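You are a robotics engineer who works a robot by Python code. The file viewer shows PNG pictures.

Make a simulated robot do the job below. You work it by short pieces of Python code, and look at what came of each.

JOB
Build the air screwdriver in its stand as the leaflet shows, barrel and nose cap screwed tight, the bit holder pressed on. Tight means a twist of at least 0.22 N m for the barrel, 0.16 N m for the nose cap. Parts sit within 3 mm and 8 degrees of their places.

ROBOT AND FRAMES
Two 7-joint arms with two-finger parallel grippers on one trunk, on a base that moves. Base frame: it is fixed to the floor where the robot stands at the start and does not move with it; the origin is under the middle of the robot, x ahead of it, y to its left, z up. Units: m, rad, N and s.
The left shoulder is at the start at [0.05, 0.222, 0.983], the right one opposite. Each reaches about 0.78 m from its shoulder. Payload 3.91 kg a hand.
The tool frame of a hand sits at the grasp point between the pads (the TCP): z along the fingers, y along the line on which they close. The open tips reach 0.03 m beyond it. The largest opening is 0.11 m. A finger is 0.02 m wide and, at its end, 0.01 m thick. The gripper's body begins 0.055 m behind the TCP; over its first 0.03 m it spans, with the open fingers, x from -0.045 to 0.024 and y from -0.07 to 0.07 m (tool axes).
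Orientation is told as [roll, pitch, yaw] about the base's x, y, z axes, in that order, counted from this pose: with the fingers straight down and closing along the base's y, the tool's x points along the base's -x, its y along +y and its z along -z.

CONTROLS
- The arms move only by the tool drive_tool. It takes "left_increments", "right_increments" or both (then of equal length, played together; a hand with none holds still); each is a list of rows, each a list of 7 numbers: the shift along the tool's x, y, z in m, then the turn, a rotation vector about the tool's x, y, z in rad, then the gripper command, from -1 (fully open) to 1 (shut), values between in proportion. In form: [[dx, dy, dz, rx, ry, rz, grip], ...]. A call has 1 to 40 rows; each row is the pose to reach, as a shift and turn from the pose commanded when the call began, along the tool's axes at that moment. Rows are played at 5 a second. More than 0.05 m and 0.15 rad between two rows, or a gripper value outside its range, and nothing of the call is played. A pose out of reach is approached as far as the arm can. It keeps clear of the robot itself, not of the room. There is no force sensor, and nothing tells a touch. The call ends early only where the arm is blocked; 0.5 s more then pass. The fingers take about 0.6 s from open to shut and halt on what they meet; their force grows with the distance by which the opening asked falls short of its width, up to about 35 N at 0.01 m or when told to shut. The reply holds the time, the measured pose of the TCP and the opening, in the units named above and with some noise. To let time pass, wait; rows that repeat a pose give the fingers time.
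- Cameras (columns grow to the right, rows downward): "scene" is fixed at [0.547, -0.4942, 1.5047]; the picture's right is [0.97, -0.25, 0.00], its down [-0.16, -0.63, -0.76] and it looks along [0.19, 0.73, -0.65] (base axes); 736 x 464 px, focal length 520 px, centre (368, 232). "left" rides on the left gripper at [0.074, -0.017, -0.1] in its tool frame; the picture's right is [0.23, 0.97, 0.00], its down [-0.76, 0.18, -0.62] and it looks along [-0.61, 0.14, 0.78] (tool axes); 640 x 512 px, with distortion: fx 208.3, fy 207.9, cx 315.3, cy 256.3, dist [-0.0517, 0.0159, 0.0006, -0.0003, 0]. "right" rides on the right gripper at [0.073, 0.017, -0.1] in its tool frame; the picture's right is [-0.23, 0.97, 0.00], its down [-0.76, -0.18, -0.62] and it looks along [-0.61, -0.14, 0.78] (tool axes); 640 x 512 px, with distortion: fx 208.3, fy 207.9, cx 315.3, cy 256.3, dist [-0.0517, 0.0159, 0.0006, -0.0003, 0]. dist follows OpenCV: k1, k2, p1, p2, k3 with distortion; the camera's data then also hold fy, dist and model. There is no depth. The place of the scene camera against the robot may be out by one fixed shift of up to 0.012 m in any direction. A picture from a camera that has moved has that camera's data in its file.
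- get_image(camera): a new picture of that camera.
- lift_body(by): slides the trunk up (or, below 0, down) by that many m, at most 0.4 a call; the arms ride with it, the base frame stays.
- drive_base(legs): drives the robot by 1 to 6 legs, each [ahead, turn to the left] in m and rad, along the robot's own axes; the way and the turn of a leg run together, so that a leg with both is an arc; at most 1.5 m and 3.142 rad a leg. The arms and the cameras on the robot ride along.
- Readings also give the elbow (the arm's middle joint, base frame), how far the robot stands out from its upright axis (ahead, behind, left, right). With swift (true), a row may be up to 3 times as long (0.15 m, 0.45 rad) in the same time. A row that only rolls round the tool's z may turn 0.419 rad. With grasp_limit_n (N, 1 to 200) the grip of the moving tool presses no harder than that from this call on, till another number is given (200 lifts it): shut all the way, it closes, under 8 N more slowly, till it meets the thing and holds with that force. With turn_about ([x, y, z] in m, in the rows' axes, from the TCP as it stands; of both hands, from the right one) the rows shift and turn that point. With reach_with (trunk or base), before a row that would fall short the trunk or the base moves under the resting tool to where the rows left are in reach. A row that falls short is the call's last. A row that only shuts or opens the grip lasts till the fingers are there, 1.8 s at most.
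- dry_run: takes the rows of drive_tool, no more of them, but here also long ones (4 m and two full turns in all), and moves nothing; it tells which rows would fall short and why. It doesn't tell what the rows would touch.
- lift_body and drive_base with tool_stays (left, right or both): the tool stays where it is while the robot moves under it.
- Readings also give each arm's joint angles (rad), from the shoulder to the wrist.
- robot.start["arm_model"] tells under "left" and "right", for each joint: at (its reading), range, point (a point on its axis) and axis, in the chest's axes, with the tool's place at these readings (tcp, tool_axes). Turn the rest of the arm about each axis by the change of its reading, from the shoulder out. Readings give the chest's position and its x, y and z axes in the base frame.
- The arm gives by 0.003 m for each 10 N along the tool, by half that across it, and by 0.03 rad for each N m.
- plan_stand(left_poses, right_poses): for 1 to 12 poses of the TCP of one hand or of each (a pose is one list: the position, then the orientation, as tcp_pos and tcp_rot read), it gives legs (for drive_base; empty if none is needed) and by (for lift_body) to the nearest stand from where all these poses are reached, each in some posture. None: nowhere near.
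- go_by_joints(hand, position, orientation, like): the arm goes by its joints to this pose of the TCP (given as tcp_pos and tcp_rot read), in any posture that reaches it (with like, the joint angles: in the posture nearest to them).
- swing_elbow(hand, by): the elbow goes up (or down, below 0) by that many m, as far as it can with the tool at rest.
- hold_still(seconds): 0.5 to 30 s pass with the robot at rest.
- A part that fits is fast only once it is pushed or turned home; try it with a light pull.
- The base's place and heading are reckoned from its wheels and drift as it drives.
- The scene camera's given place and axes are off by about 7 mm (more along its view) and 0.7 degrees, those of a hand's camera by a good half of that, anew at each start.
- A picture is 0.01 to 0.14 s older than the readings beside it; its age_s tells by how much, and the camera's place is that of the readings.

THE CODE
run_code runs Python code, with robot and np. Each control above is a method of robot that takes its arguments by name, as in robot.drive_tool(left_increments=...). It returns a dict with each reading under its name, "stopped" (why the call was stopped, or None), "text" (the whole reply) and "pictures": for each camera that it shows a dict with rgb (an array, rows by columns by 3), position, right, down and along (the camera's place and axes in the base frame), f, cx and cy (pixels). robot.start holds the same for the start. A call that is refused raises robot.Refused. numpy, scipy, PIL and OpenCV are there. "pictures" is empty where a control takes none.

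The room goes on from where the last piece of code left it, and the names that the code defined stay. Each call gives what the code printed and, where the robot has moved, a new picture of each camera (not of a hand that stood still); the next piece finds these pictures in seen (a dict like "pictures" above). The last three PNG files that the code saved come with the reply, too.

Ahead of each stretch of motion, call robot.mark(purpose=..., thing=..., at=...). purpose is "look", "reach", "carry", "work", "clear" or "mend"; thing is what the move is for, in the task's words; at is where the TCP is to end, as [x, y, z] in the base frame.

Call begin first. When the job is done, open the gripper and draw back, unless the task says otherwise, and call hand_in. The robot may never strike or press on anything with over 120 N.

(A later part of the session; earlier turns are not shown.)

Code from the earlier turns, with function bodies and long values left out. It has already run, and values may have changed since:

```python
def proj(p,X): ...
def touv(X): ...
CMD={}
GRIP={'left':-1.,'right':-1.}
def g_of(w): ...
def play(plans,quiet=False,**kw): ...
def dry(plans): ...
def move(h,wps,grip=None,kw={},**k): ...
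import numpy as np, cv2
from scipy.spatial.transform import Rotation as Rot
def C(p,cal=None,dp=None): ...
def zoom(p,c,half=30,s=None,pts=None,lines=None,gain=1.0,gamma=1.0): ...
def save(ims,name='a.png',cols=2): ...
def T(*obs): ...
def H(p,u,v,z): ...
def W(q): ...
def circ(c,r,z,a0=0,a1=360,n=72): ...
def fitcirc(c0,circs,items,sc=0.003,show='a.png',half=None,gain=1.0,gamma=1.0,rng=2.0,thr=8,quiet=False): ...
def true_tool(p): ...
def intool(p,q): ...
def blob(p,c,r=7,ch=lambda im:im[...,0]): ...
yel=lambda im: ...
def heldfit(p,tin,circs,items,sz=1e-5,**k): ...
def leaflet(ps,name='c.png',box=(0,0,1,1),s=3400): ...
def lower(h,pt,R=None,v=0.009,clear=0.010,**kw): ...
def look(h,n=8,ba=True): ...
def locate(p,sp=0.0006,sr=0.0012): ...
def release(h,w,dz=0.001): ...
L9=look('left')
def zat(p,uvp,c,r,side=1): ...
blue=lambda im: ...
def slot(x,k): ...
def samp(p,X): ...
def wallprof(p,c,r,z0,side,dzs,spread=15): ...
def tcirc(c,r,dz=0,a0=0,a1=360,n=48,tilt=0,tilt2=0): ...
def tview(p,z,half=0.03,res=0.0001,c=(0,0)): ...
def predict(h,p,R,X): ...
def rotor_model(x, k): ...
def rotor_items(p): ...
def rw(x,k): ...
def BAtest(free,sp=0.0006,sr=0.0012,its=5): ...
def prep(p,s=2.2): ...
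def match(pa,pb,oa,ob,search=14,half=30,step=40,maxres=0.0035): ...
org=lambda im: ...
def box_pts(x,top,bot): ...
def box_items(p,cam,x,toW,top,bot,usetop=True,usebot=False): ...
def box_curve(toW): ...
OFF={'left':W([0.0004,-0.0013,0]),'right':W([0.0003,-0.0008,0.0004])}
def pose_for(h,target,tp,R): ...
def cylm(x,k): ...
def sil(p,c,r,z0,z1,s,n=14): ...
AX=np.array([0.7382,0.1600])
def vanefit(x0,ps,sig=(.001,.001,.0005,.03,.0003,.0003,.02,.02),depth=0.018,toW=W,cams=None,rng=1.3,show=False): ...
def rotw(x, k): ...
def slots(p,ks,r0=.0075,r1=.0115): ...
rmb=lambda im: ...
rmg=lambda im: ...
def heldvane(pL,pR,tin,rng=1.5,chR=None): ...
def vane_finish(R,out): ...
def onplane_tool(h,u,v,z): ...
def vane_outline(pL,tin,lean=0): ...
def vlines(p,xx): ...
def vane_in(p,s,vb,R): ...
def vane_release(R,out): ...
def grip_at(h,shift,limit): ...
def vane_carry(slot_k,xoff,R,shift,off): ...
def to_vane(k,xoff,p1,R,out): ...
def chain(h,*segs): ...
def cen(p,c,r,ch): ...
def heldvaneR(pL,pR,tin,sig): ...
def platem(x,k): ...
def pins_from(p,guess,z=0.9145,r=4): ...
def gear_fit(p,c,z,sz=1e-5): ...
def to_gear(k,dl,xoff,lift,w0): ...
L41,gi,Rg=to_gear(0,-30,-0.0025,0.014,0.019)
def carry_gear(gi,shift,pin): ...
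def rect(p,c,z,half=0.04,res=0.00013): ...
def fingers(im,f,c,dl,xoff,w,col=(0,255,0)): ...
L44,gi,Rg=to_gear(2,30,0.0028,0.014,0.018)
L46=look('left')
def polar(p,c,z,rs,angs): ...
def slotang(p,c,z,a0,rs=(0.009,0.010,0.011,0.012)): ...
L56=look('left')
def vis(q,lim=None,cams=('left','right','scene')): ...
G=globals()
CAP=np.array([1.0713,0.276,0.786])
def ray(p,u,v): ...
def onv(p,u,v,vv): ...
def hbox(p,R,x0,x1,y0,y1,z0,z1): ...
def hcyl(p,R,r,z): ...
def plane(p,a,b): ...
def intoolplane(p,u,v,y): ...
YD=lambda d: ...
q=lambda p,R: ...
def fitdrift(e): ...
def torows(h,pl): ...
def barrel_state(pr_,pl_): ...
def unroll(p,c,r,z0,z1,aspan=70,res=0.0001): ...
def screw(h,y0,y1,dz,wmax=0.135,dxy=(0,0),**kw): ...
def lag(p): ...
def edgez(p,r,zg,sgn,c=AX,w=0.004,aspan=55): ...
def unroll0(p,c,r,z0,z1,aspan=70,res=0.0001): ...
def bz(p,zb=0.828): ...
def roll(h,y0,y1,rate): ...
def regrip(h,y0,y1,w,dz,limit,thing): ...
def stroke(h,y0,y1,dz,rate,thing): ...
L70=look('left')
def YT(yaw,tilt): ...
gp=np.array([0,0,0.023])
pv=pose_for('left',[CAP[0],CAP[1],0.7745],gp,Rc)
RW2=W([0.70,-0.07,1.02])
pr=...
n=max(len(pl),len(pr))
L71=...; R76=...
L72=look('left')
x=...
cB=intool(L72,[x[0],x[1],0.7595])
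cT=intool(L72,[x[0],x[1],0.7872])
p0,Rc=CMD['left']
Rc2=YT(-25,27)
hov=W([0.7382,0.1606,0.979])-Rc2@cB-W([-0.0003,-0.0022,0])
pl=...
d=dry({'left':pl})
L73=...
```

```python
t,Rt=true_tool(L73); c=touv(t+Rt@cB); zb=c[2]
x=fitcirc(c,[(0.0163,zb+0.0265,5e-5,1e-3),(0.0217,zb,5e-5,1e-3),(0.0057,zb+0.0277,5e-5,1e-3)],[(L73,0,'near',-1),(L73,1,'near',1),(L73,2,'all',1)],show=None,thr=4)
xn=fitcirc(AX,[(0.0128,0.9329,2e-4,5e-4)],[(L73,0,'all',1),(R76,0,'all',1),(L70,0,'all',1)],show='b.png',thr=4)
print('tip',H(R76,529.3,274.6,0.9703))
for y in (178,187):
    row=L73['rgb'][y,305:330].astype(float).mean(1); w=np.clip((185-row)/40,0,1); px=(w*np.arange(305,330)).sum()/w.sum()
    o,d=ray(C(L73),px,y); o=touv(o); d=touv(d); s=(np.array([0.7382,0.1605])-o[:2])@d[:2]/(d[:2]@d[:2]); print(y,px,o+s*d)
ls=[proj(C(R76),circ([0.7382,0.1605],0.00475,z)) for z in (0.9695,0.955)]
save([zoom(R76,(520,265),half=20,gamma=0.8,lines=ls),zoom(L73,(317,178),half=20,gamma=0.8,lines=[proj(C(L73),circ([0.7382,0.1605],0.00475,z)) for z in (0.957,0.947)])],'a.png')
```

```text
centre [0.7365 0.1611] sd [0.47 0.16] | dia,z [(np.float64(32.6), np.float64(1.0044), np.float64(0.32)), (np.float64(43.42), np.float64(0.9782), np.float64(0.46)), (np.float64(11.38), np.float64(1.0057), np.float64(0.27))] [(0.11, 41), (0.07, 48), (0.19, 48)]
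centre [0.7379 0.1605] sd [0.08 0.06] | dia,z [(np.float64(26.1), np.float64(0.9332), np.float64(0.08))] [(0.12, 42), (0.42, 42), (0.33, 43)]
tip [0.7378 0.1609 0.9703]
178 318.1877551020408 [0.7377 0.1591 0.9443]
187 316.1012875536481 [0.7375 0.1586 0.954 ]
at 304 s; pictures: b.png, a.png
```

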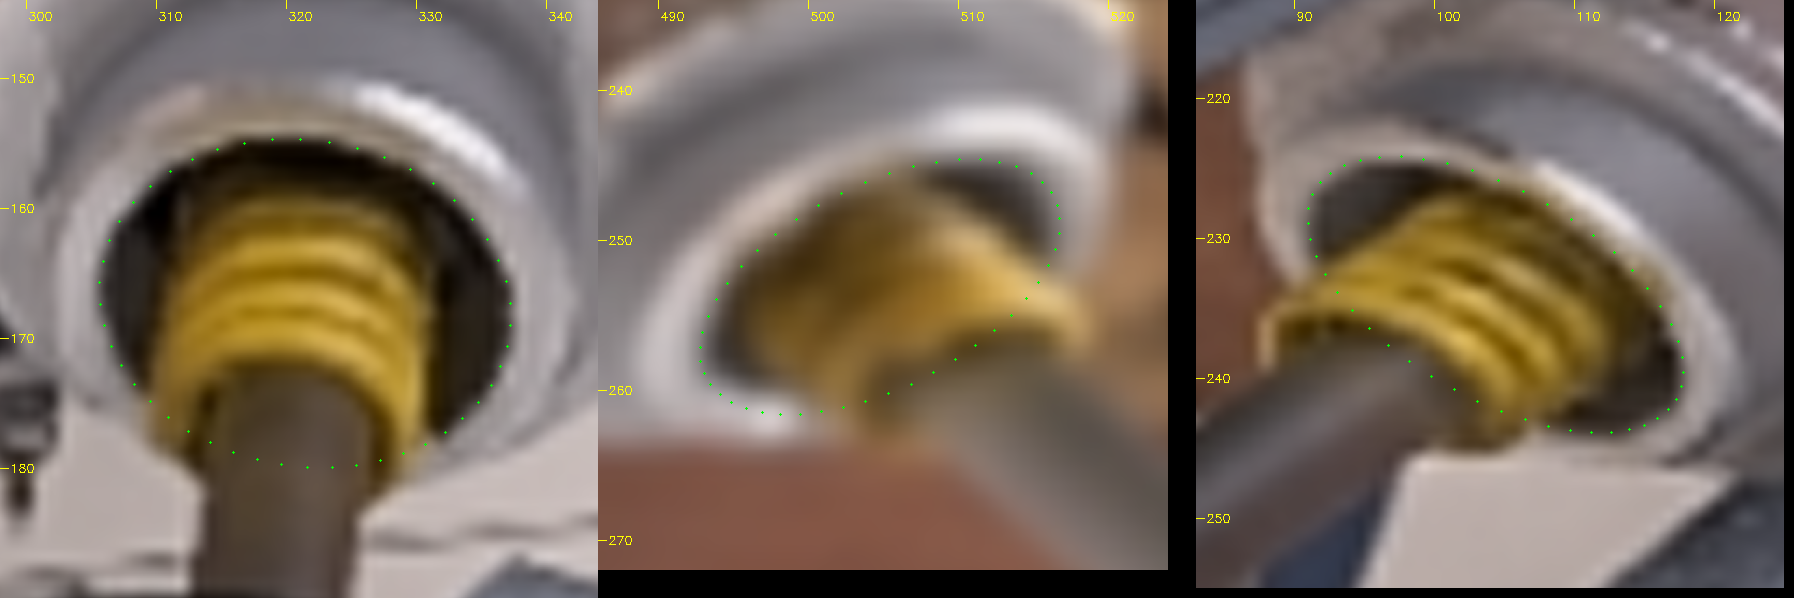

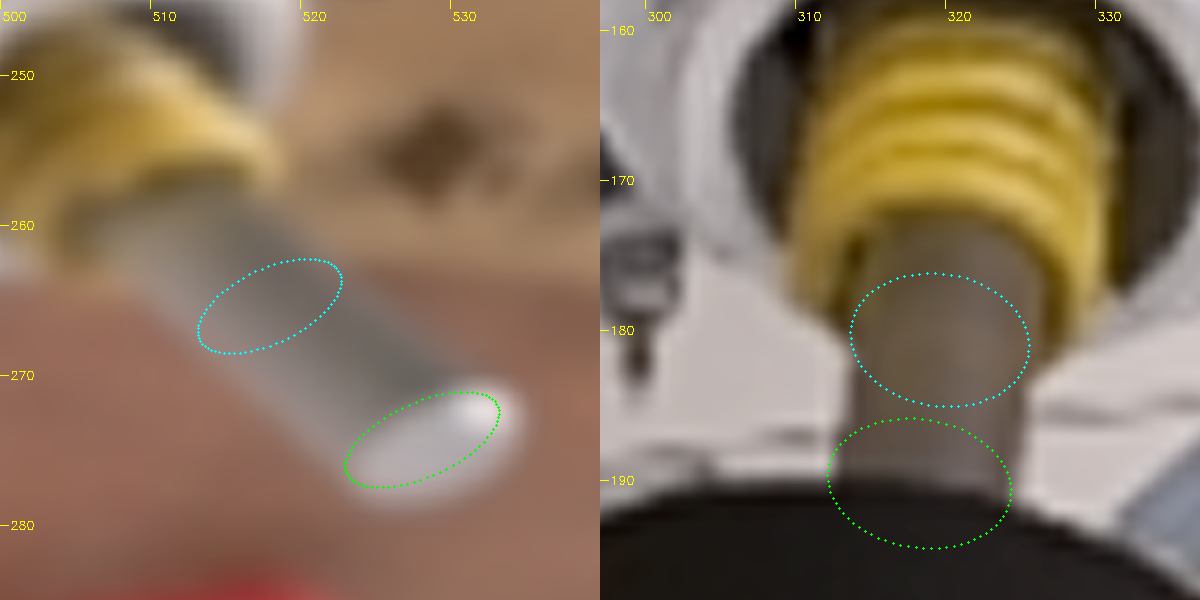

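```python
p0,Rp=CMD['left']
pt=p0+W([0.7380-0.7366,0.1607-0.1611,0.954-0.978])
robot.mark(purpose='carry',thing='nose cap',at=(pt-[0,0,0.027]).tolist())
r=lower('left',pt,v=0.006,clear=0.012)
def cap_state(p):
    t,Rt=true_tool(p); c=touv(t+Rt@cB); zb=c[2]
    x=fitcirc(c,[(0.0163,zb+0.0265,5e-5,3e-4),(0.0217,zb,5e-5,3e-4),(0.0057,zb+0.0277,5e-5,3e-4)],[(p,0,'near',-1),(p,1,'near',1),(p,2,'all',1)],show=None,thr=4,quiet=True)
    print('by hand',c,'fit',x[:2],x[5]); return c,x
L74=look('left'); R78=look('right'); c,x=cap_state(L74)
save([zoom(L74,(315,210),half=50,gamma=0.6),zoom(R78,(530,270),half=50,gamma=0.8)],'a.png')
```

```text
left t 306.0 tcp [0.6593 0.3535 0.9901] uv [0.7295 0.1657 0.9901] rpy [-0.008, -0.473, -0.17] w 0.0429 q [ 1.71  0.45 -1.43  2.28  1.34 -1.55  1.39] stopped None ('meas-cmd mm', array([-0. , -1.4, -0.3]))
left true [0.7284 0.1654 0.9898] [-0.0049 -0.4733 -0.1697] true-cmd [-1.5 -1.6 -0.6]
right true [ 0.6998 -0.0709  1.0202] [-0.0023 -0.0026  0.6199] true-cmd [-0.2 -0.9  0.2]
by hand [0.7384 0.1605 0.9544] fit [0.7384 0.1606] 0.9544579571752471
at 306 s; pictures: scene, left, a.png
```

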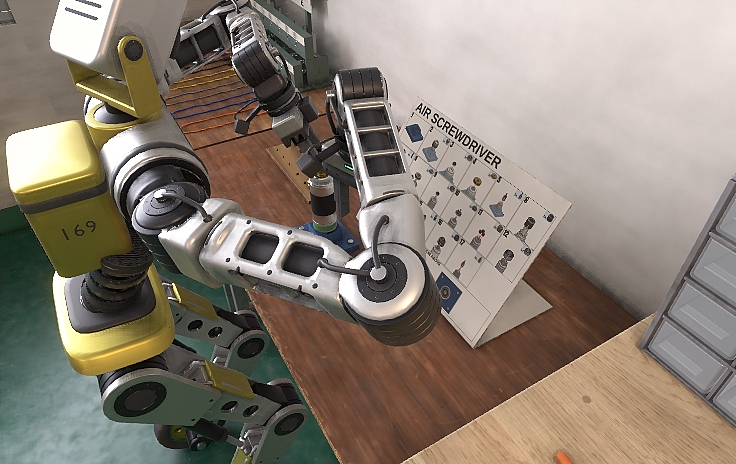

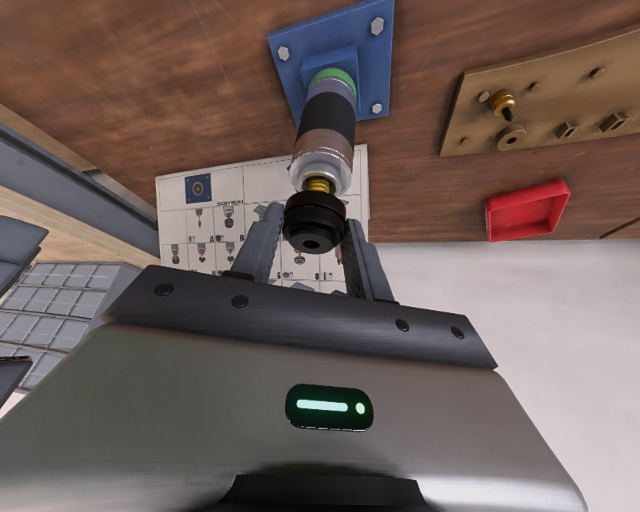

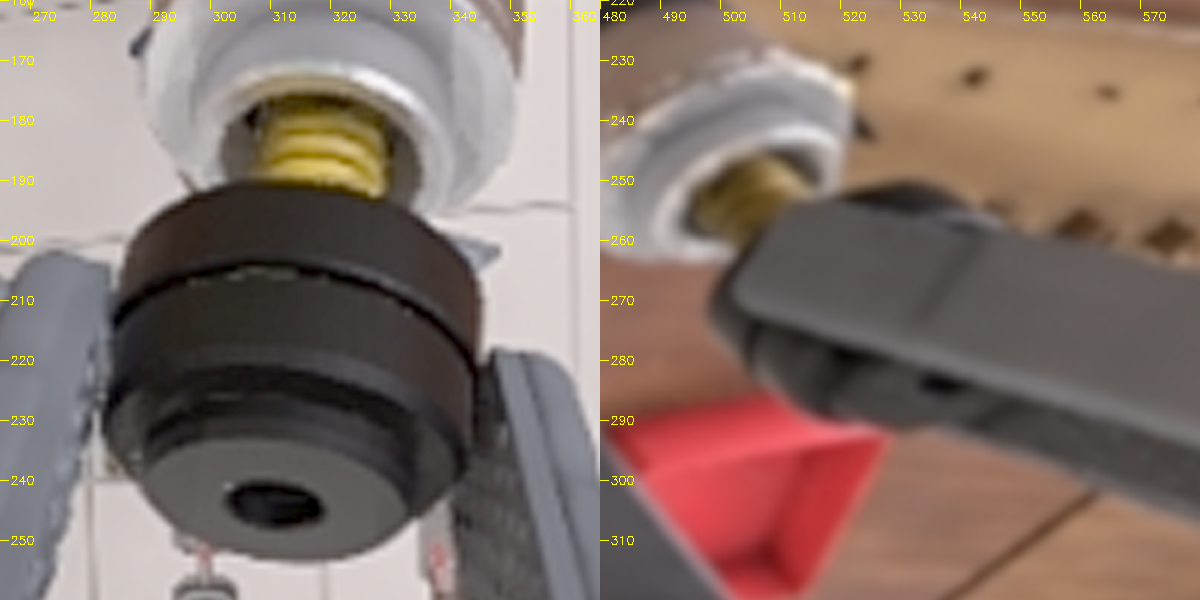

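```python
p0,Rp=CMD['left']
pt=p0+W([-0.0004,0.0,0.9255-0.9544])
robot.mark(purpose='carry',thing='nose cap',at=pt.tolist())
move('left',[(np.r_[pt[:2],p0[2]-0.004],Rp),(pt,Rp)],vmax=0.0035)
L75=look('left'); R79=look('right'); c,x=cap_state(L75)
save([zoom(L75,(315,220),half=50,gamma=0.6),zoom(R79,(510,255),half=50,gamma=0.8)],'a.png')
```

```text
left t 308.4 tcp [0.657  0.3529 0.9644] uv [0.7271 0.1658 0.9644] rpy [-0.005, -0.476, -0.168] w 0.043 q [ 1.65  0.45 -1.51  2.31  1.22 -1.52  1.42] stopped None ('meas-cmd mm', array([-1.9, -1.9,  2.9]))
left true [0.7282 0.165  0.9635] [-0.0031 -0.4764 -0.17  ] true-cmd [-1.3 -2.   2. ]
right true [ 0.6995 -0.0708  1.0203] [-0.0024 -0.003   0.6198] true-cmd [-0.5 -0.8  0.3]
by hand [0.7383 0.1602 0.9281] fit [0.7381 0.1603] 0.9283171141968933
at 308 s; pictures: scene, left, a.png
```

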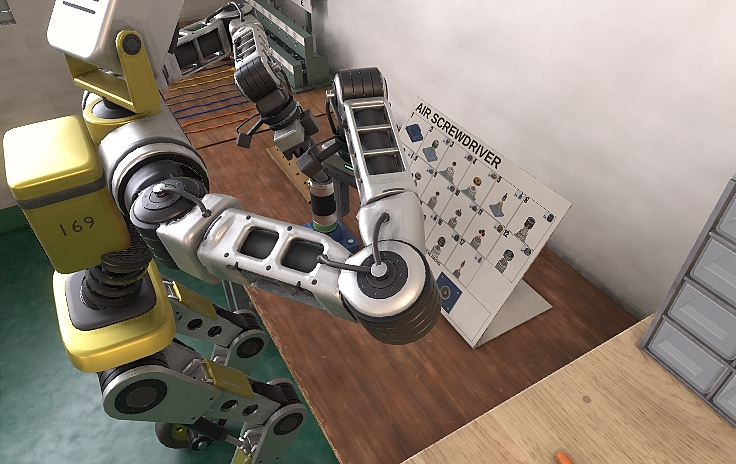

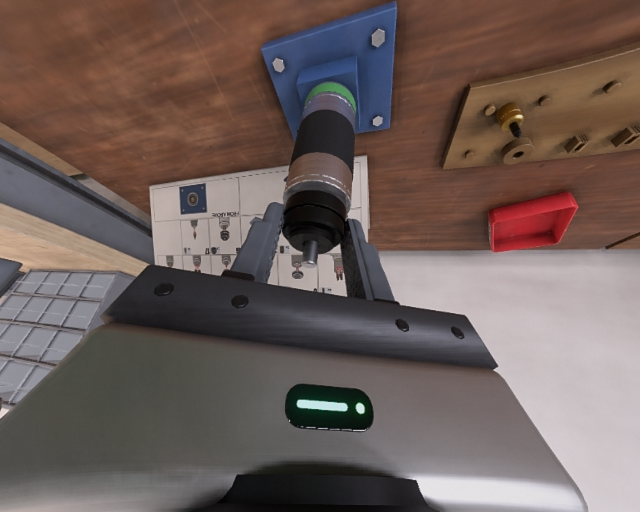

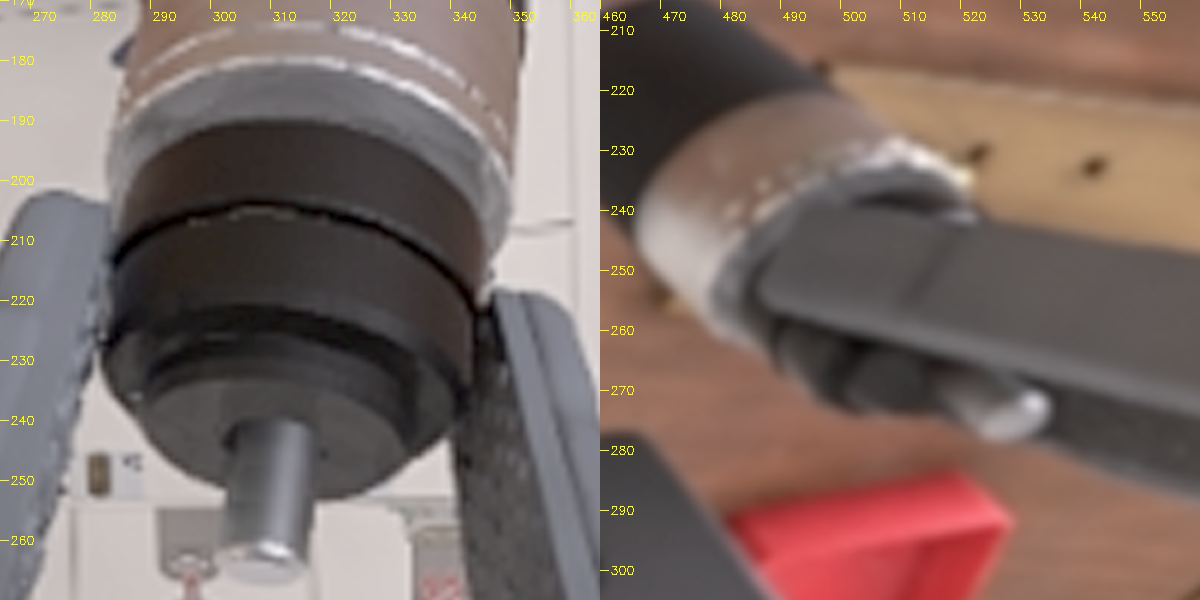

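```python
ims=[]
for n,hf in (('L44',40),('L41',30),('L75',25),('L54',30),('L46',15),('L56',20)):
    p=G[n]; c=proj(C(p),W([0.789,0.3345,0.79])[None])[0]; ims.append(zoom(p,c,half=hf,gamma=0.8))
save(ims,'a.png',cols=3)
```

```text
at 308 s; pictures: a.png
```

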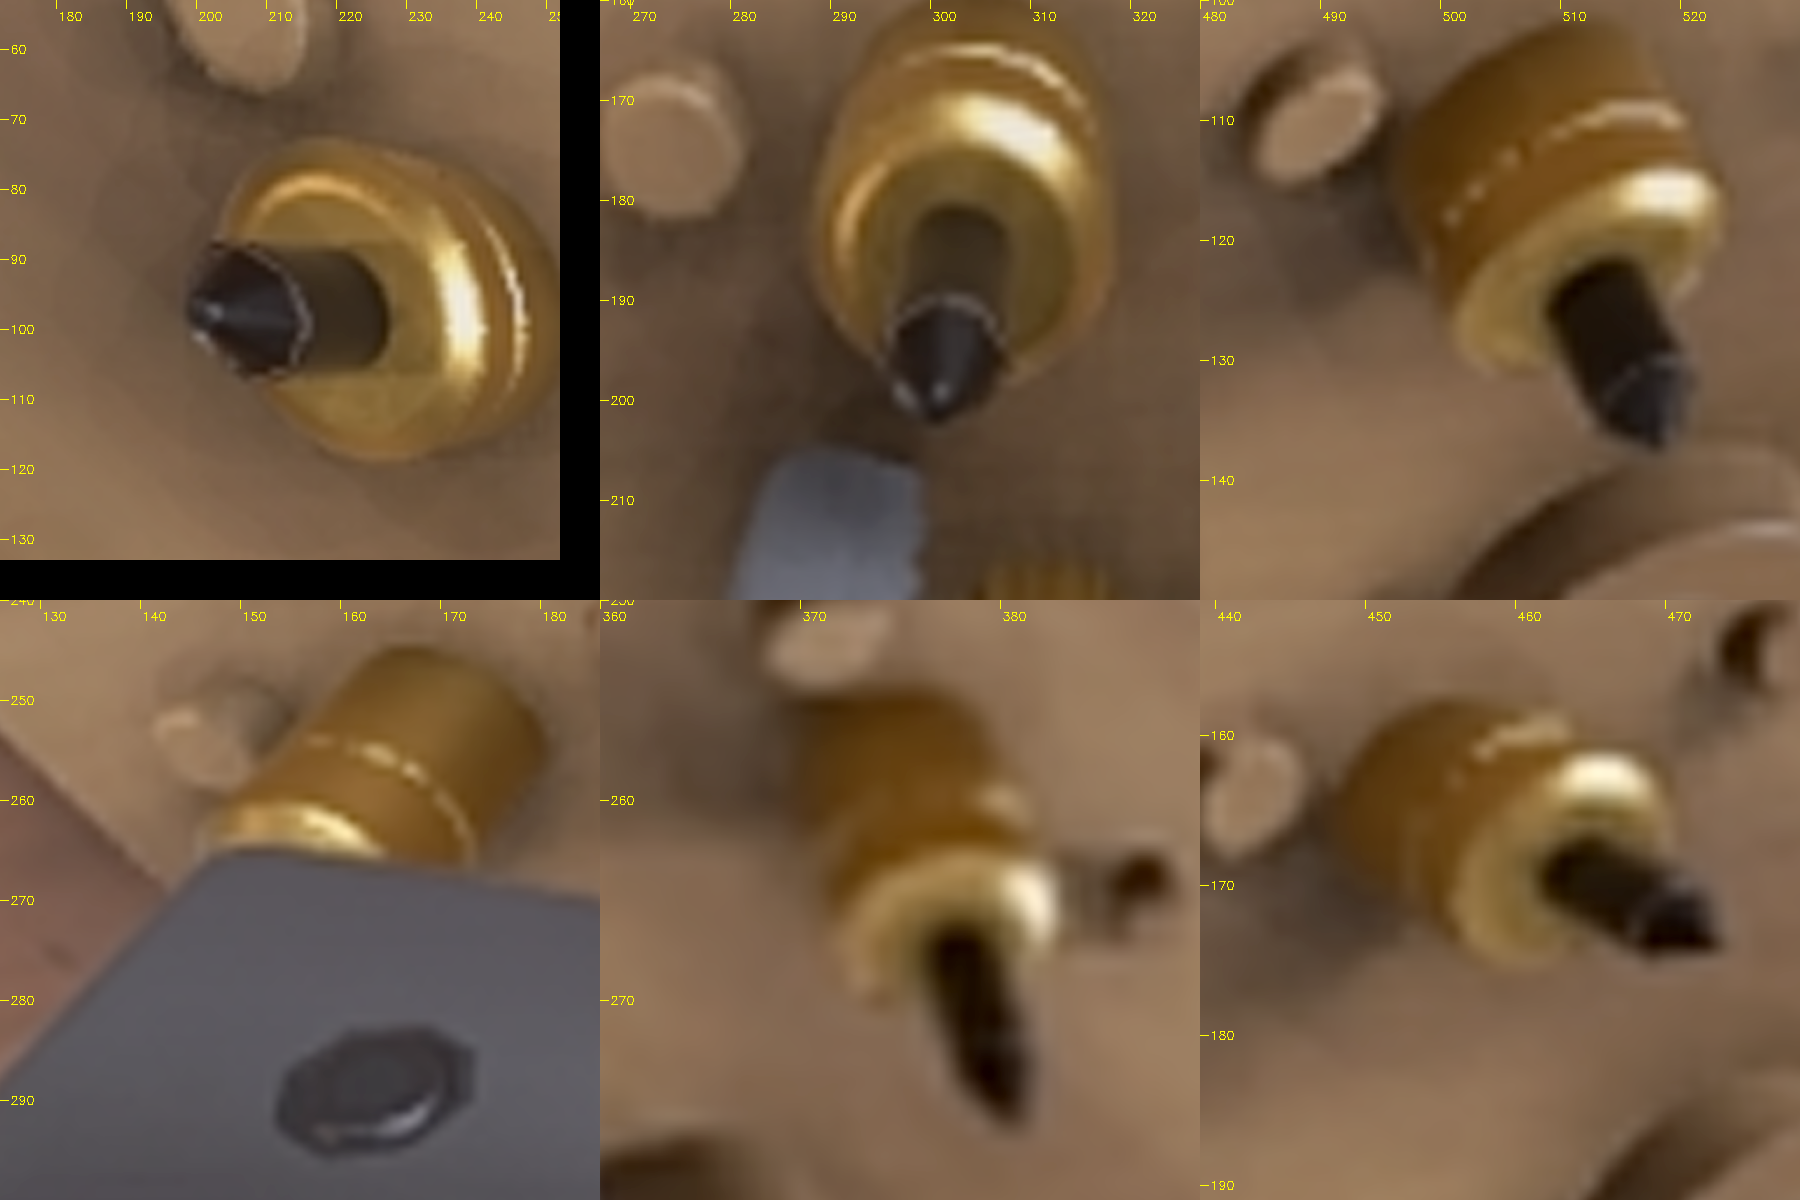

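```python
tip=T((L44,200,97.3),(L41,300.4,201),(L75,518,136.7),(L46,380.6,275.5),(L56,473,173.7)); print('tip',tip)
b=tip[0]
x=fitcirc(b,[(0.0033,0.797,5e-4,3e-3)],[(p,0,'near',1) for p in (L44,L41,L75,L56)],show=None,thr=4)
ims=[]
for n,hf in (('L44',40),('L41',30),('L75',25),('L54',30),('L46',15),('L56',20)):
    p=G[n]; c=proj(C(p),W([0.789,0.3345,0.79])[None])[0]
    ims.append(zoom(p,c,half=hf,gamma=0.8,lines=[proj(C(p),circ(x[:2],r,z)) for r,z in ((0.009,0.769),(0.009,x[3]-0.002),(0.0033,x[3]))]))
save(ims,'a.png',cols=3)
```

```text
tip (array([0.7868, 0.3385, 0.8124]), [0.0001, 0.0003, 0.0, 0.0004, 0.0004])
centre [0.7868 0.3389] sd [0.08 0.07] | dia,z [(np.float64(6.3), np.float64(0.7936), np.float64(0.25))] [(0.11, 48), (0.19, 48), (0.07, 48), (0.07, 48)]
at 308 s; pictures: a.png
```

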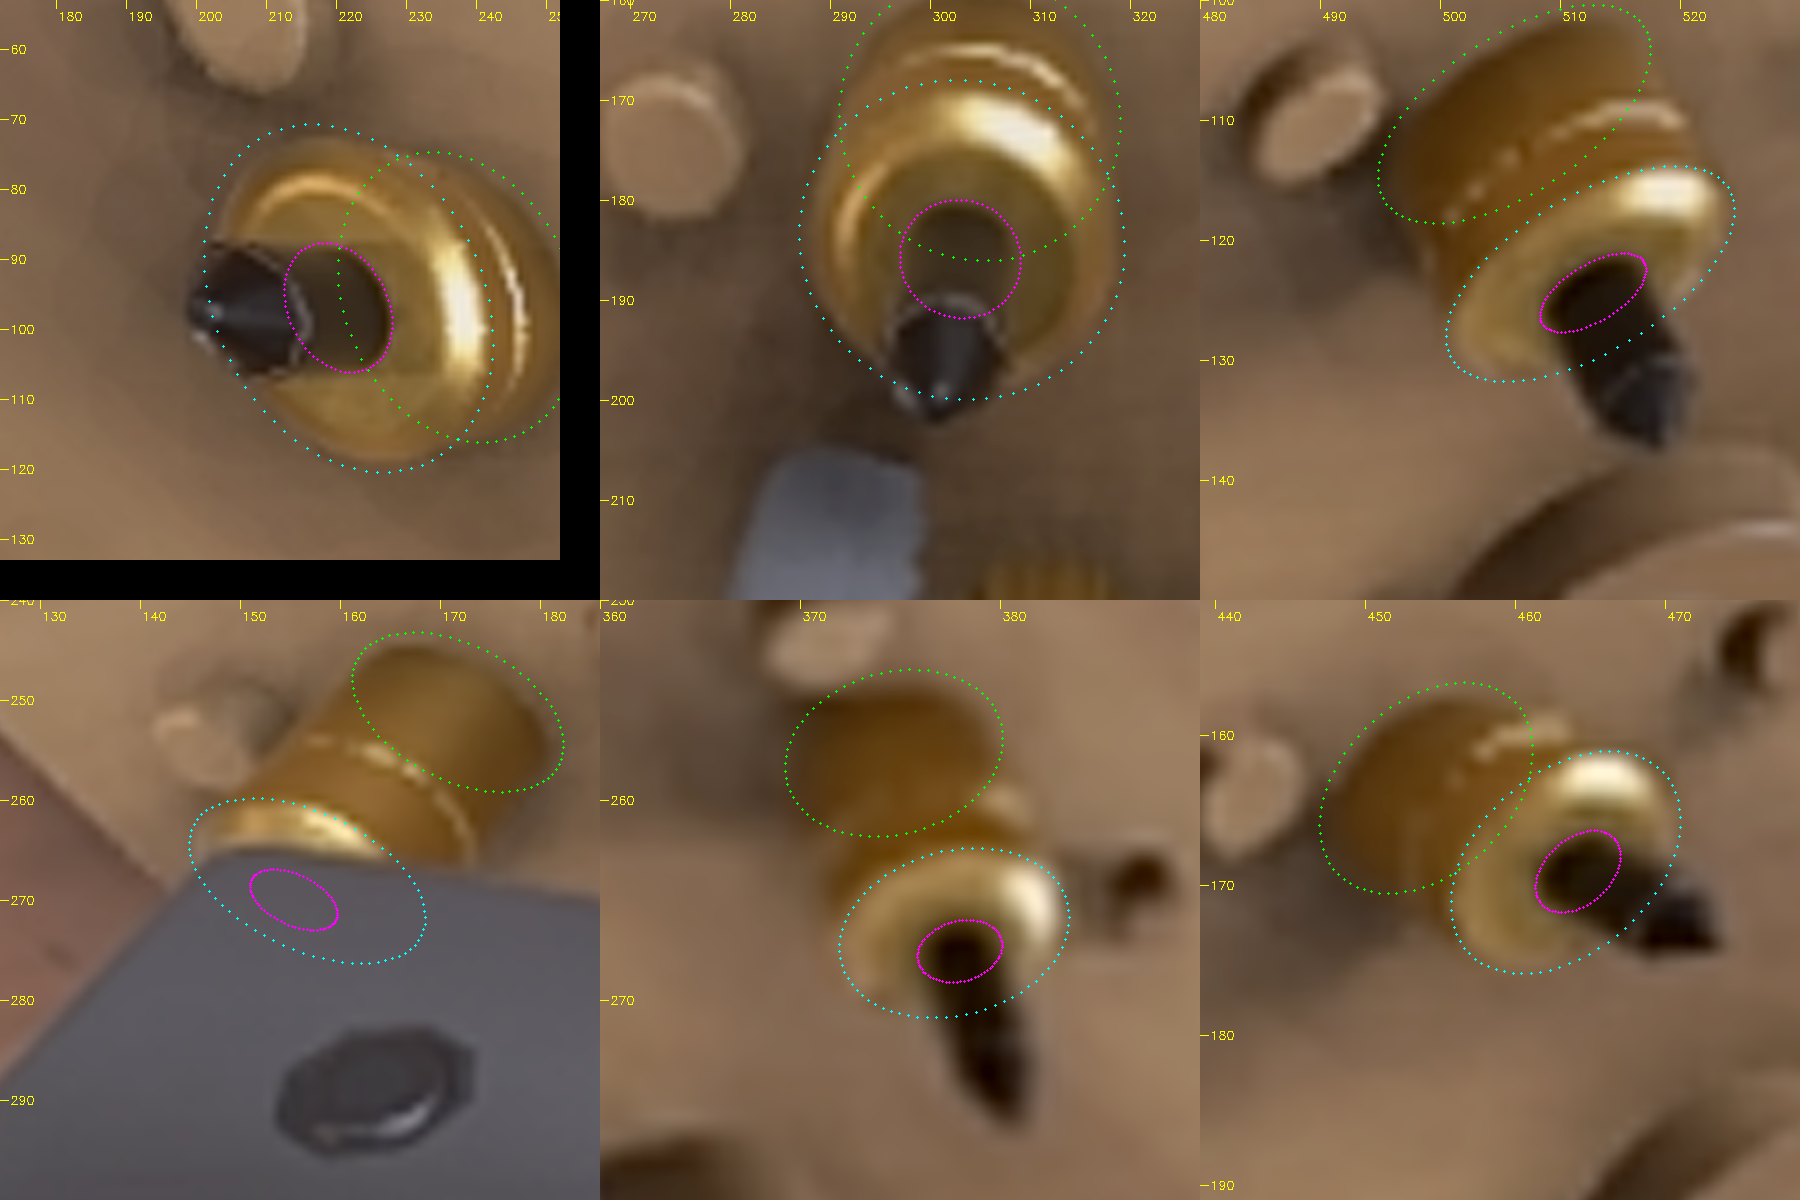

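```python
BH=np.array([0.7868,0.3387,0.7936])
p0,Rp=CMD['left']; Rh=YD(-20)
robot.mark(purpose='clear',thing='nose cap',at=(p0+[0,0,0.05]).tolist())
play({'left':[(p0+[0,0,0.0018],Rp,1.0),(p0+[0,0,0.0024],Rp,g_of(0.06))]},quiet=True)
p0,Rp=CMD['left']
pv=W([BH[0],BH[1],0.806])-W([-0.0008,-0.0022,0])
pl=chain('left',dict(wps=[(p0-0.05*Rp[:,2],Rp)],vmax=0.016,ease=False),dict(wps=[(W([0.705,0.235,1.02]),YT(-24,20)),(W([0.765,0.335,0.95]),YT(-21,5)),(pv+[0,0,0.075],Rh),(pv+[0,0,0.04],Rh)],vmax=0.03,grip=g_of(0.03),gfrac=(0.3,0.7)),dict(wps=[(pv,Rh)],vmax=0.012))
pg=W([0.7381,0.1603,0.9625])-W([-0.0013,-0.0022,0.0005])
pr=[(CMD['right'][0],CMD['right'][1],GRIP['right'])]*7+chain('right',dict(wps=[(W([0.725,0.05,1.025]),YD(48)),(pg+[0,-0.006,0.056],YD(72)),(pg+[0,0,0.035],YD(72))],vmax=0.022,grip=g_of(0.058)),dict(wps=[(pg,YD(72))],vmax=0.009))
n=max(len(pl),len(pr)); print(len(pl),len(pr))
pl+=[pl[-1]]*(n-len(pl)); pr+=[pr[-1]]*(n-len(pr))
print([round(float(np.linalg.norm((a[0]-b[0])[:2])),3) for a,b in zip(pl,pr)])
robot.mark(purpose='reach',thing='nose cap and bit holder',at=pg.tolist())
d=dry({'left':pl,'right':pr}); print(d)
```

```text
23 27
[0.241, 0.243, 0.245, 0.247, 0.258, 0.279, 0.304, 0.32, 0.329, 0.333, 0.332, 0.324, 0.309, 0.293, 0.271, 0.247, 0.224, 0.205, 0.192, 0.186, 0.185, 0.185, 0.185, 0.185, 0.185, 0.185, 0.185]
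every row is in reach
at 309 s; pictures: scene, left
```

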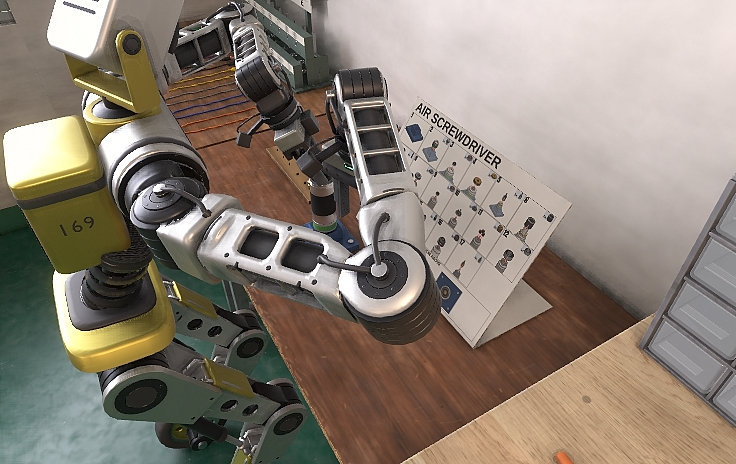

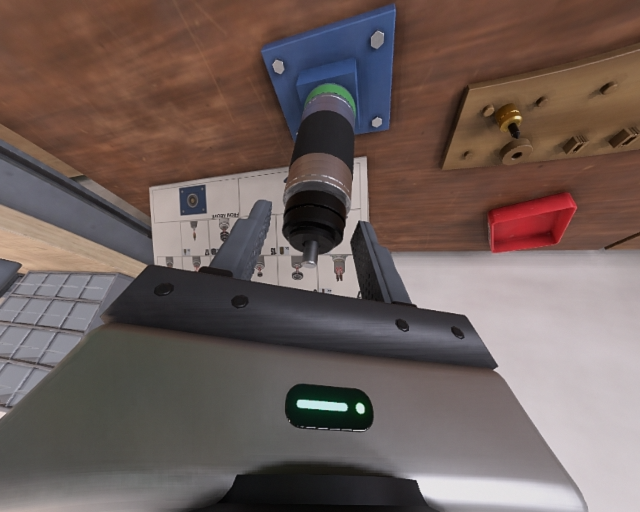

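```python
play({'left':pl,'right':pr})
L76=look('left'); R80=look('right')
def capfit(p,zb,show=None,sz=1e-3,c=(0.7381,0.1603)):
    x=fitcirc(c,[(0.0163,zb+0.0265,5e-5,sz),(0.02065,zb+0.0206,5e-5,sz),(0.0217,zb,5e-5,sz)],[(q,k,'near',s) for q in p for k,s in ((0,-1),(1,-1),(2,1))],show=show,thr=4,gamma=0.6); return x
x=fitcirc(BH,[(0.00315,0.7936,5e-5,1e-4)],[(L76,0,'near',1)],show=None,thr=4)
hi=intool(L76,[x[0],x[1],0.7936]); print('holder in tool',hi*1000, intool(L76,BH)*1000)
print('axis in right tool',intool(R80,[0.7381,0.1603,0.945])*1000)
save([zoom(L76,(315,230),half=40,gamma=0.8,lines=[proj(C(L76),circ(BH,r,z)) for r,z in ((0.0081,0.7695),(0.0081,0.7915),(0.0032,0.7936))]),zoom(R80,(320,220),half=60,gamma=0.6,lines=[proj(C(R80),circ([0.7381,0.1603],r,0.9283+z)) for r,z in ((0.0215,0),(0.0206,0.0206),(0.0163,0.0265))])],'a.png')
```

```text
left t 314.8 tcp [0.6702 0.5356 0.806 ] uv [0.7884 0.3384 0.806 ] rpy [-0.001, -0.001, -0.088] w 0.0296 q [ 1.31  0.84 -1.61  1.92  1.32 -1.42  0.74] stopped None ('meas-cmd mm', array([ 1.4, -2.2,  0. ]))
right t 314.8 tcp [0.6697 0.3519 0.9624] uv [0.7391 0.1614 0.9624] rpy [-0.004, -0.001, 1.522] w 0.0587 q [ 1.63  0.26 -1.46  1.87 -1.48  1.67 -2.76] stopped None ('meas-cmd mm', array([ 0. , -1.1,  0.4]))
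left true [0.7873 0.338  0.8062] [ 0.     -0.0009 -0.0873] true-cmd [-0.3 -2.9  0.2]
right true [0.7374 0.1601 0.9625] [-0.0057 -0.0043  1.5236] true-cmd [-2.  -2.4  0.5]
centre [0.7869 0.3386] sd [0.14 0.13] | dia,z [(np.float64(6.3), np.float64(0.7936), np.float64(0.1))] [(0.05, 48)]
holder in tool [ 0.6232  0.4365 12.5667] [ 0.7736  0.5138 12.5665]
axis in right tool [-0.3682 -0.5003 17.5056]
at 315 s; pictures: scene, right, left, a.png
```

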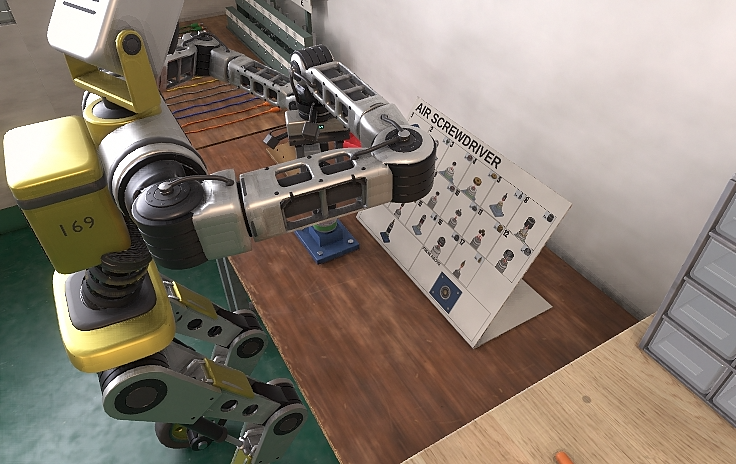

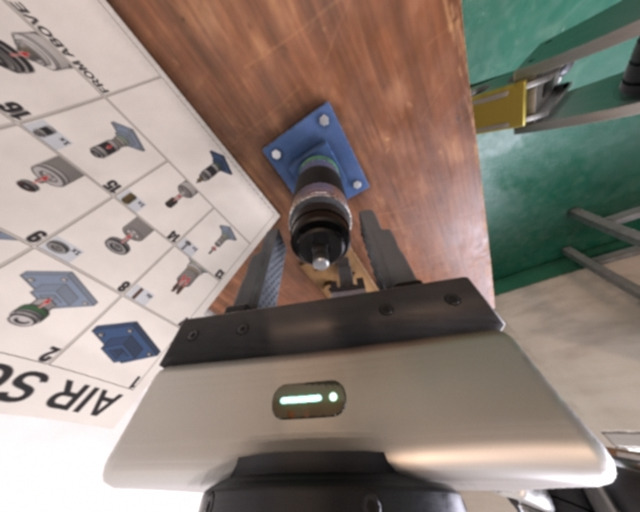

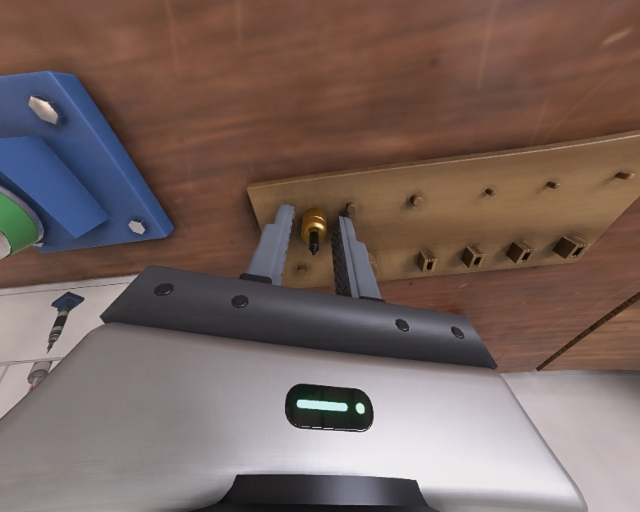

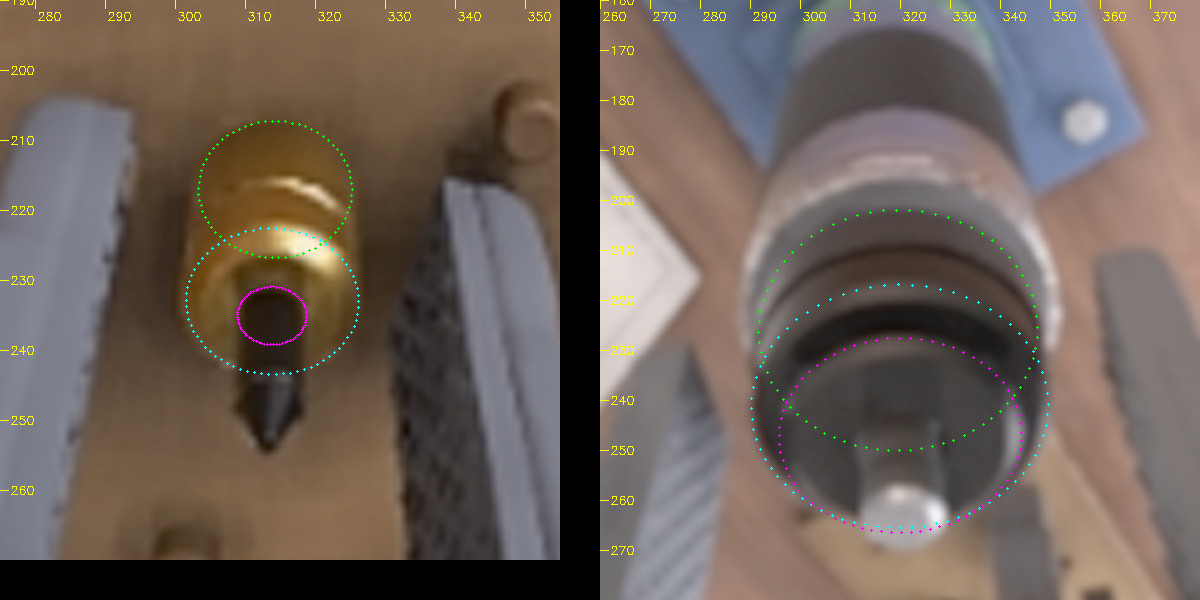

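```python
robot.mark(purpose='reach',thing='nose cap and bit holder',at=CMD['right'][0].tolist())
pL,RL=CMD['left']; pL1=pL+RL@np.array([0.0003,0.0005,0]); pR,RR=CMD['right']; pR1=pR+RR@np.array([0,-0.0002,0])
play({'left':[(pL1,RL,GRIP['left']),(pL1,RL,1.0)],'right':[(pR1,RR,GRIP['right']),(pR1,RR,1.0)]},grasp_limit_n=30)
L77=look('left')
x=fitcirc(BH,[(0.00315,0.7936,5e-5,1e-4)],[(L77,0,'near',1)],show=None,thr=4); hT=intool(L77,[x[0],x[1],0.7936]); hB=intool(L77,[x[0],x[1],0.7695]); print(hT*1000,hB*1000)
LW=W([0.715,0.385,1.02])
robot.mark(purpose='carry',thing='bit holder',at=LW.tolist())
p0=CMD['left'][0]
play({'left':chain('left',dict(wps=[(p0+[0,0,0.014],RL)],vmax=0.012,ease=False),dict(wps=[(p0+W([-0.015,0.012,0.08]),RL),(LW,RL)],vmax=0.035))})
L78=look('left'); x0=capfit([L78],0.9283,show='b.png')
stroke('right',72,-250,-0.0025,0.22,'nose cap')
R81=look('right'); L79=look('left'); print('lag',lag(R81)); x1=capfit([L79],0.927)
save([zoom(L78,(90,235),half=40,gamma=0.7),zoom(L79,(90,235),half=40,gamma=0.7),zoom(R81,(320,220),half=60,gamma=0.6)],'a.png',cols=3)
```

```text
left t 315.8 tcp [0.6701 0.5356 0.806 ] uv [0.7883 0.3384 0.806 ] rpy [-0.001, -0.001, -0.088] w 0.0159 q [ 1.31  0.84 -1.61  1.93  1.32 -1.42  0.74] stopped None ('meas-cmd mm', array([ 1.6, -2.7,  0. ]))
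right t 315.8 tcp [0.6698 0.3519 0.9625] uv [0.7392 0.1614 0.9625] rpy [-0.003, -0.002, 1.531] w 0.0427 q [ 1.63  0.26 -1.46  1.87 -1.48  1.67 -2.77] stopped None ('meas-cmd mm', array([-0.1, -1.1,  0.5]))
left true [0.7872 0.338  0.8062] [ 0.0004 -0.0006 -0.0871] true-cmd [-0.3 -3.5  0.2]
centre [0.7871 0.3382] sd [0.15 0.14] | dia,z [(np.float64(6.28), np.float64(0.7936), np.float64(0.1))] [(0.15, 48)]
[ 0.254   0.1722 12.571 ] [ 0.2686  0.1624 36.671 ]
left t 318.5 tcp [0.5887 0.5603 1.019 ] uv [0.7164 0.3838 1.019 ] rpy [-0.001, -0.001, -0.088] w 0.0161 q [ 1.67  1.09 -1.28  2.22  1.85 -1.84  0.8 ] stopped None ('meas-cmd mm', array([ 1.6, -0.7, -1. ]))
left true [0.7154 0.3827 1.0199] [ 0.0009 -0.0001 -0.0866] true-cmd [ 0.4 -2.3 -0.1]
centre [0.7384 0.1599] sd [0.32 0.68] | dia,z [(np.float64(32.62), np.float64(0.9547), np.float64(0.53)), (np.float64(41.34), np.float64(0.9488), np.float64(0.55)), (np.float64(43.33), np.float64(0.9285), np.float64(0.62))] [(0.11, 38), (0.08, 33), (0.15, 41)]
right t 324.6 tcp [0.6691 0.3516 0.96  ] uv [0.7384 0.1613 0.96  ] rpy [-0.001, 0.006, 2.193] w 0.0427 q [ 1.86  0.25 -1.7   1.87 -1.32  1.44  2.81] stopped None ('meas-cmd mm', array([-0.8, -1.4,  0.5]))
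right true [0.7378 0.1603 0.961 ] [-0.0022  0.0024  2.1946] true-cmd [-1.8 -2.1  1.5]
left true [0.7151 0.3823 1.0194] [ 0.001   0.0001 -0.0867] true-cmd [ 0.1 -2.7 -0.6]
lag 0.006
centre [0.7385 0.1597] sd [0.3  0.69] | dia,z [(np.float64(32.62), np.float64(0.9532), np.float64(0.54)), (np.float64(41.29), np.float64(0.9473), np.float64(0.56)), (np.float64(43.35), np.float64(0.9269), np.float64(0.63))] [(0.08, 41), (0.09, 35), (0.09, 46)]
at 325 s; pictures: scene, right, left, b.png, a.png
```

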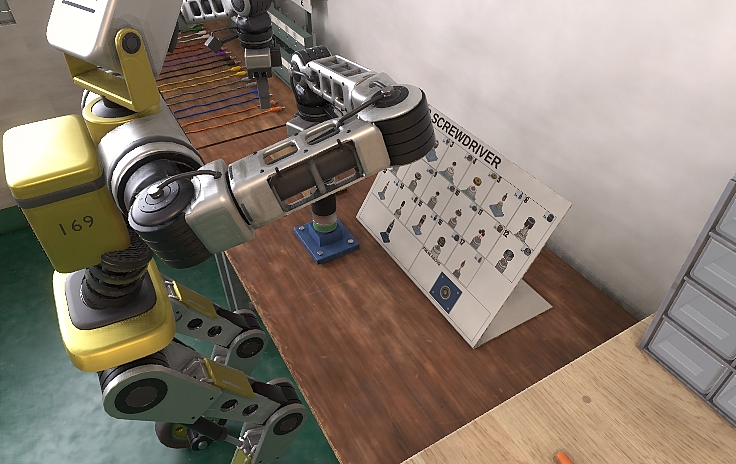

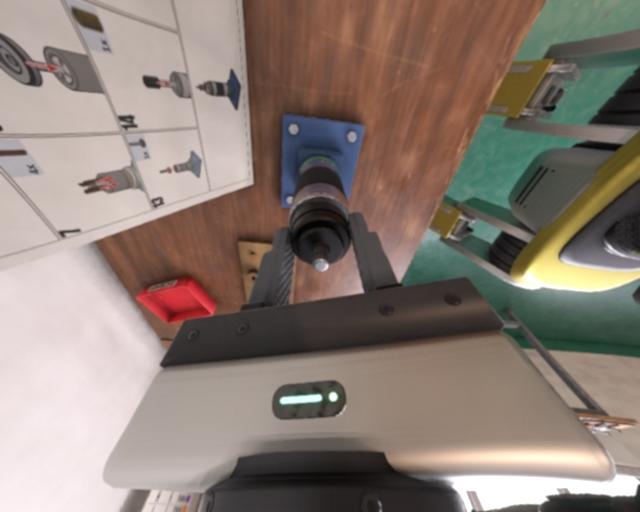

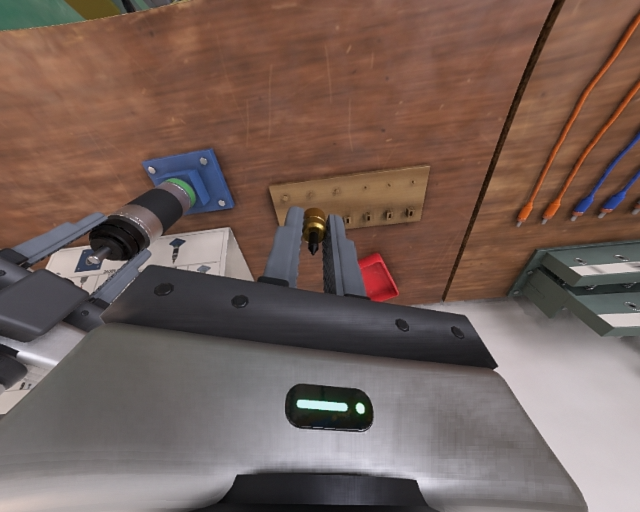

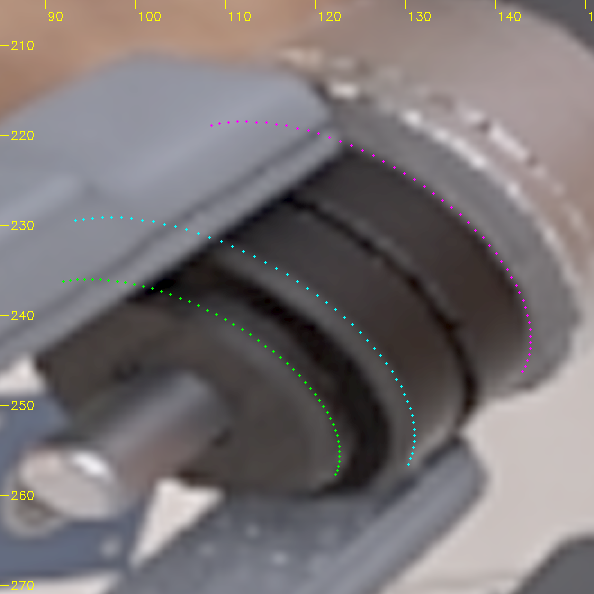

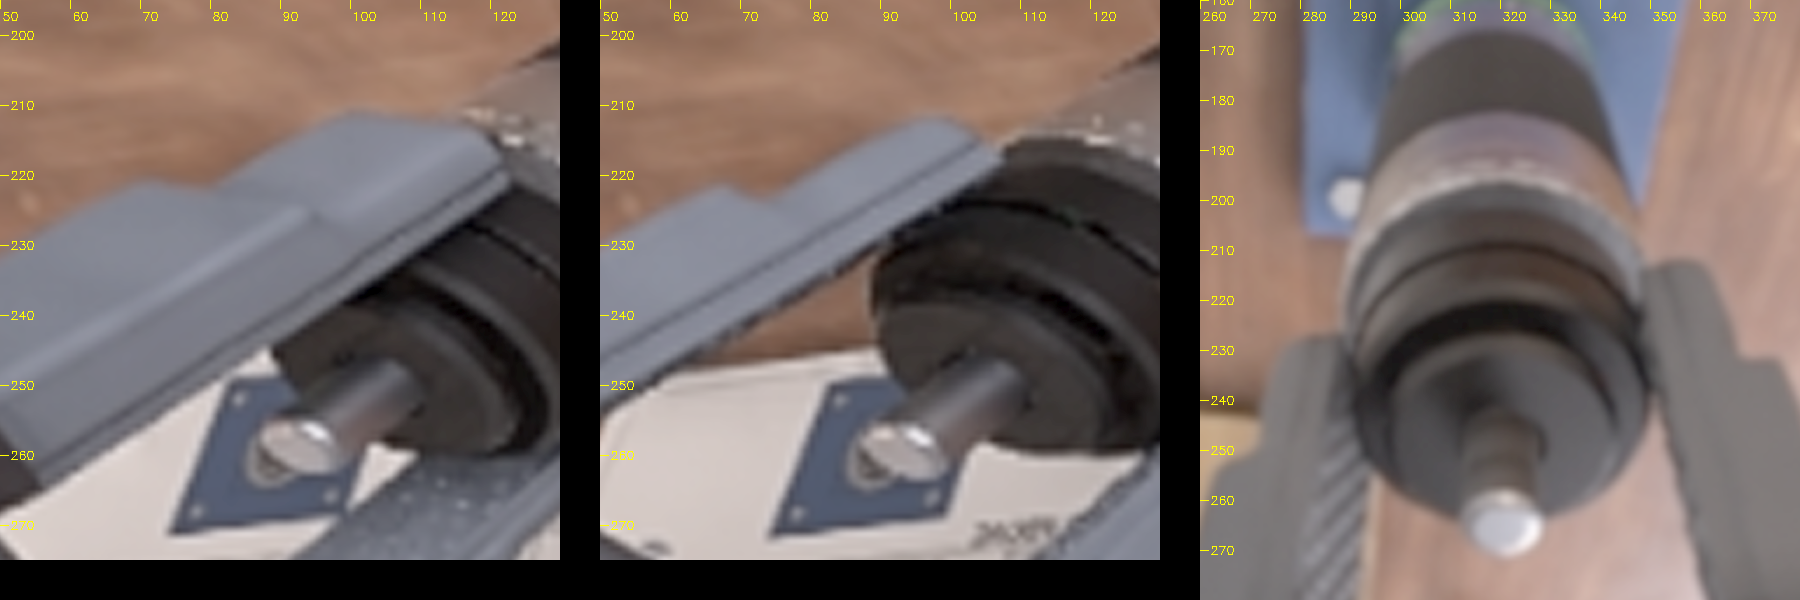

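```python
cc=np.array([0.7382,0.1603])
def cz(p,zb): return round(edgez(p,0.0217,zb,1,c=cc,w=0.003,aspan=25),5), round(edgez(p,0.0163,zb+0.0265,-1,c=cc,w=0.003,aspan=40)-0.0265,5)
print(cz(L78,0.9283),cz(L79,0.9269))
r=regrip('right',-250,72,0.056,0.0008,30,'nose cap')
stroke('right',72,-250,-0.001,0.25,'nose cap')
R82=look('right'); L80=look('left'); print('lag',lag(R82),cz(L80,0.9255))
save([zoom(L80,(115,235),half=40,gamma=0.7),zoom(R82,(320,220),half=60,gamma=0.6)],'a.png')
```

```text
(np.float64(0.92878), np.float64(0.9284)) (np.float64(0.92739), np.float64(0.92707))
right t 329.8 tcp [0.6696 0.3515 0.9602] uv [0.7389 0.1611 0.9602] rpy [0.001, -0.001, 1.533] w 0.0426 q [ 1.62  0.26 -1.46  1.87 -1.49  1.67 -2.78] stopped None ('meas-cmd mm', array([-0.3, -1.5, -0.1]))
right t 335.4 tcp [0.6691 0.3519 0.9602] uv [0.7385 0.1616 0.9602] rpy [-0.001, -0.004, 2.189] w 0.0426 q [ 1.84  0.26 -1.68  1.87 -1.33  1.45  2.82] stopped None ('meas-cmd mm', array([-0.8, -1.1,  0.9]))
right true [0.738  0.1601 0.9598] [ 0.0008 -0.0031  2.1907] true-cmd [-1.6 -2.4  0.5]
left true [0.7152 0.3824 1.0193] [ 0.0009  0.0003 -0.0867] true-cmd [ 0.2 -2.6 -0.7]
lag 0.002 (np.float64(0.92543), np.float64(0.92508))
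at 335 s; pictures: scene, a.png
```

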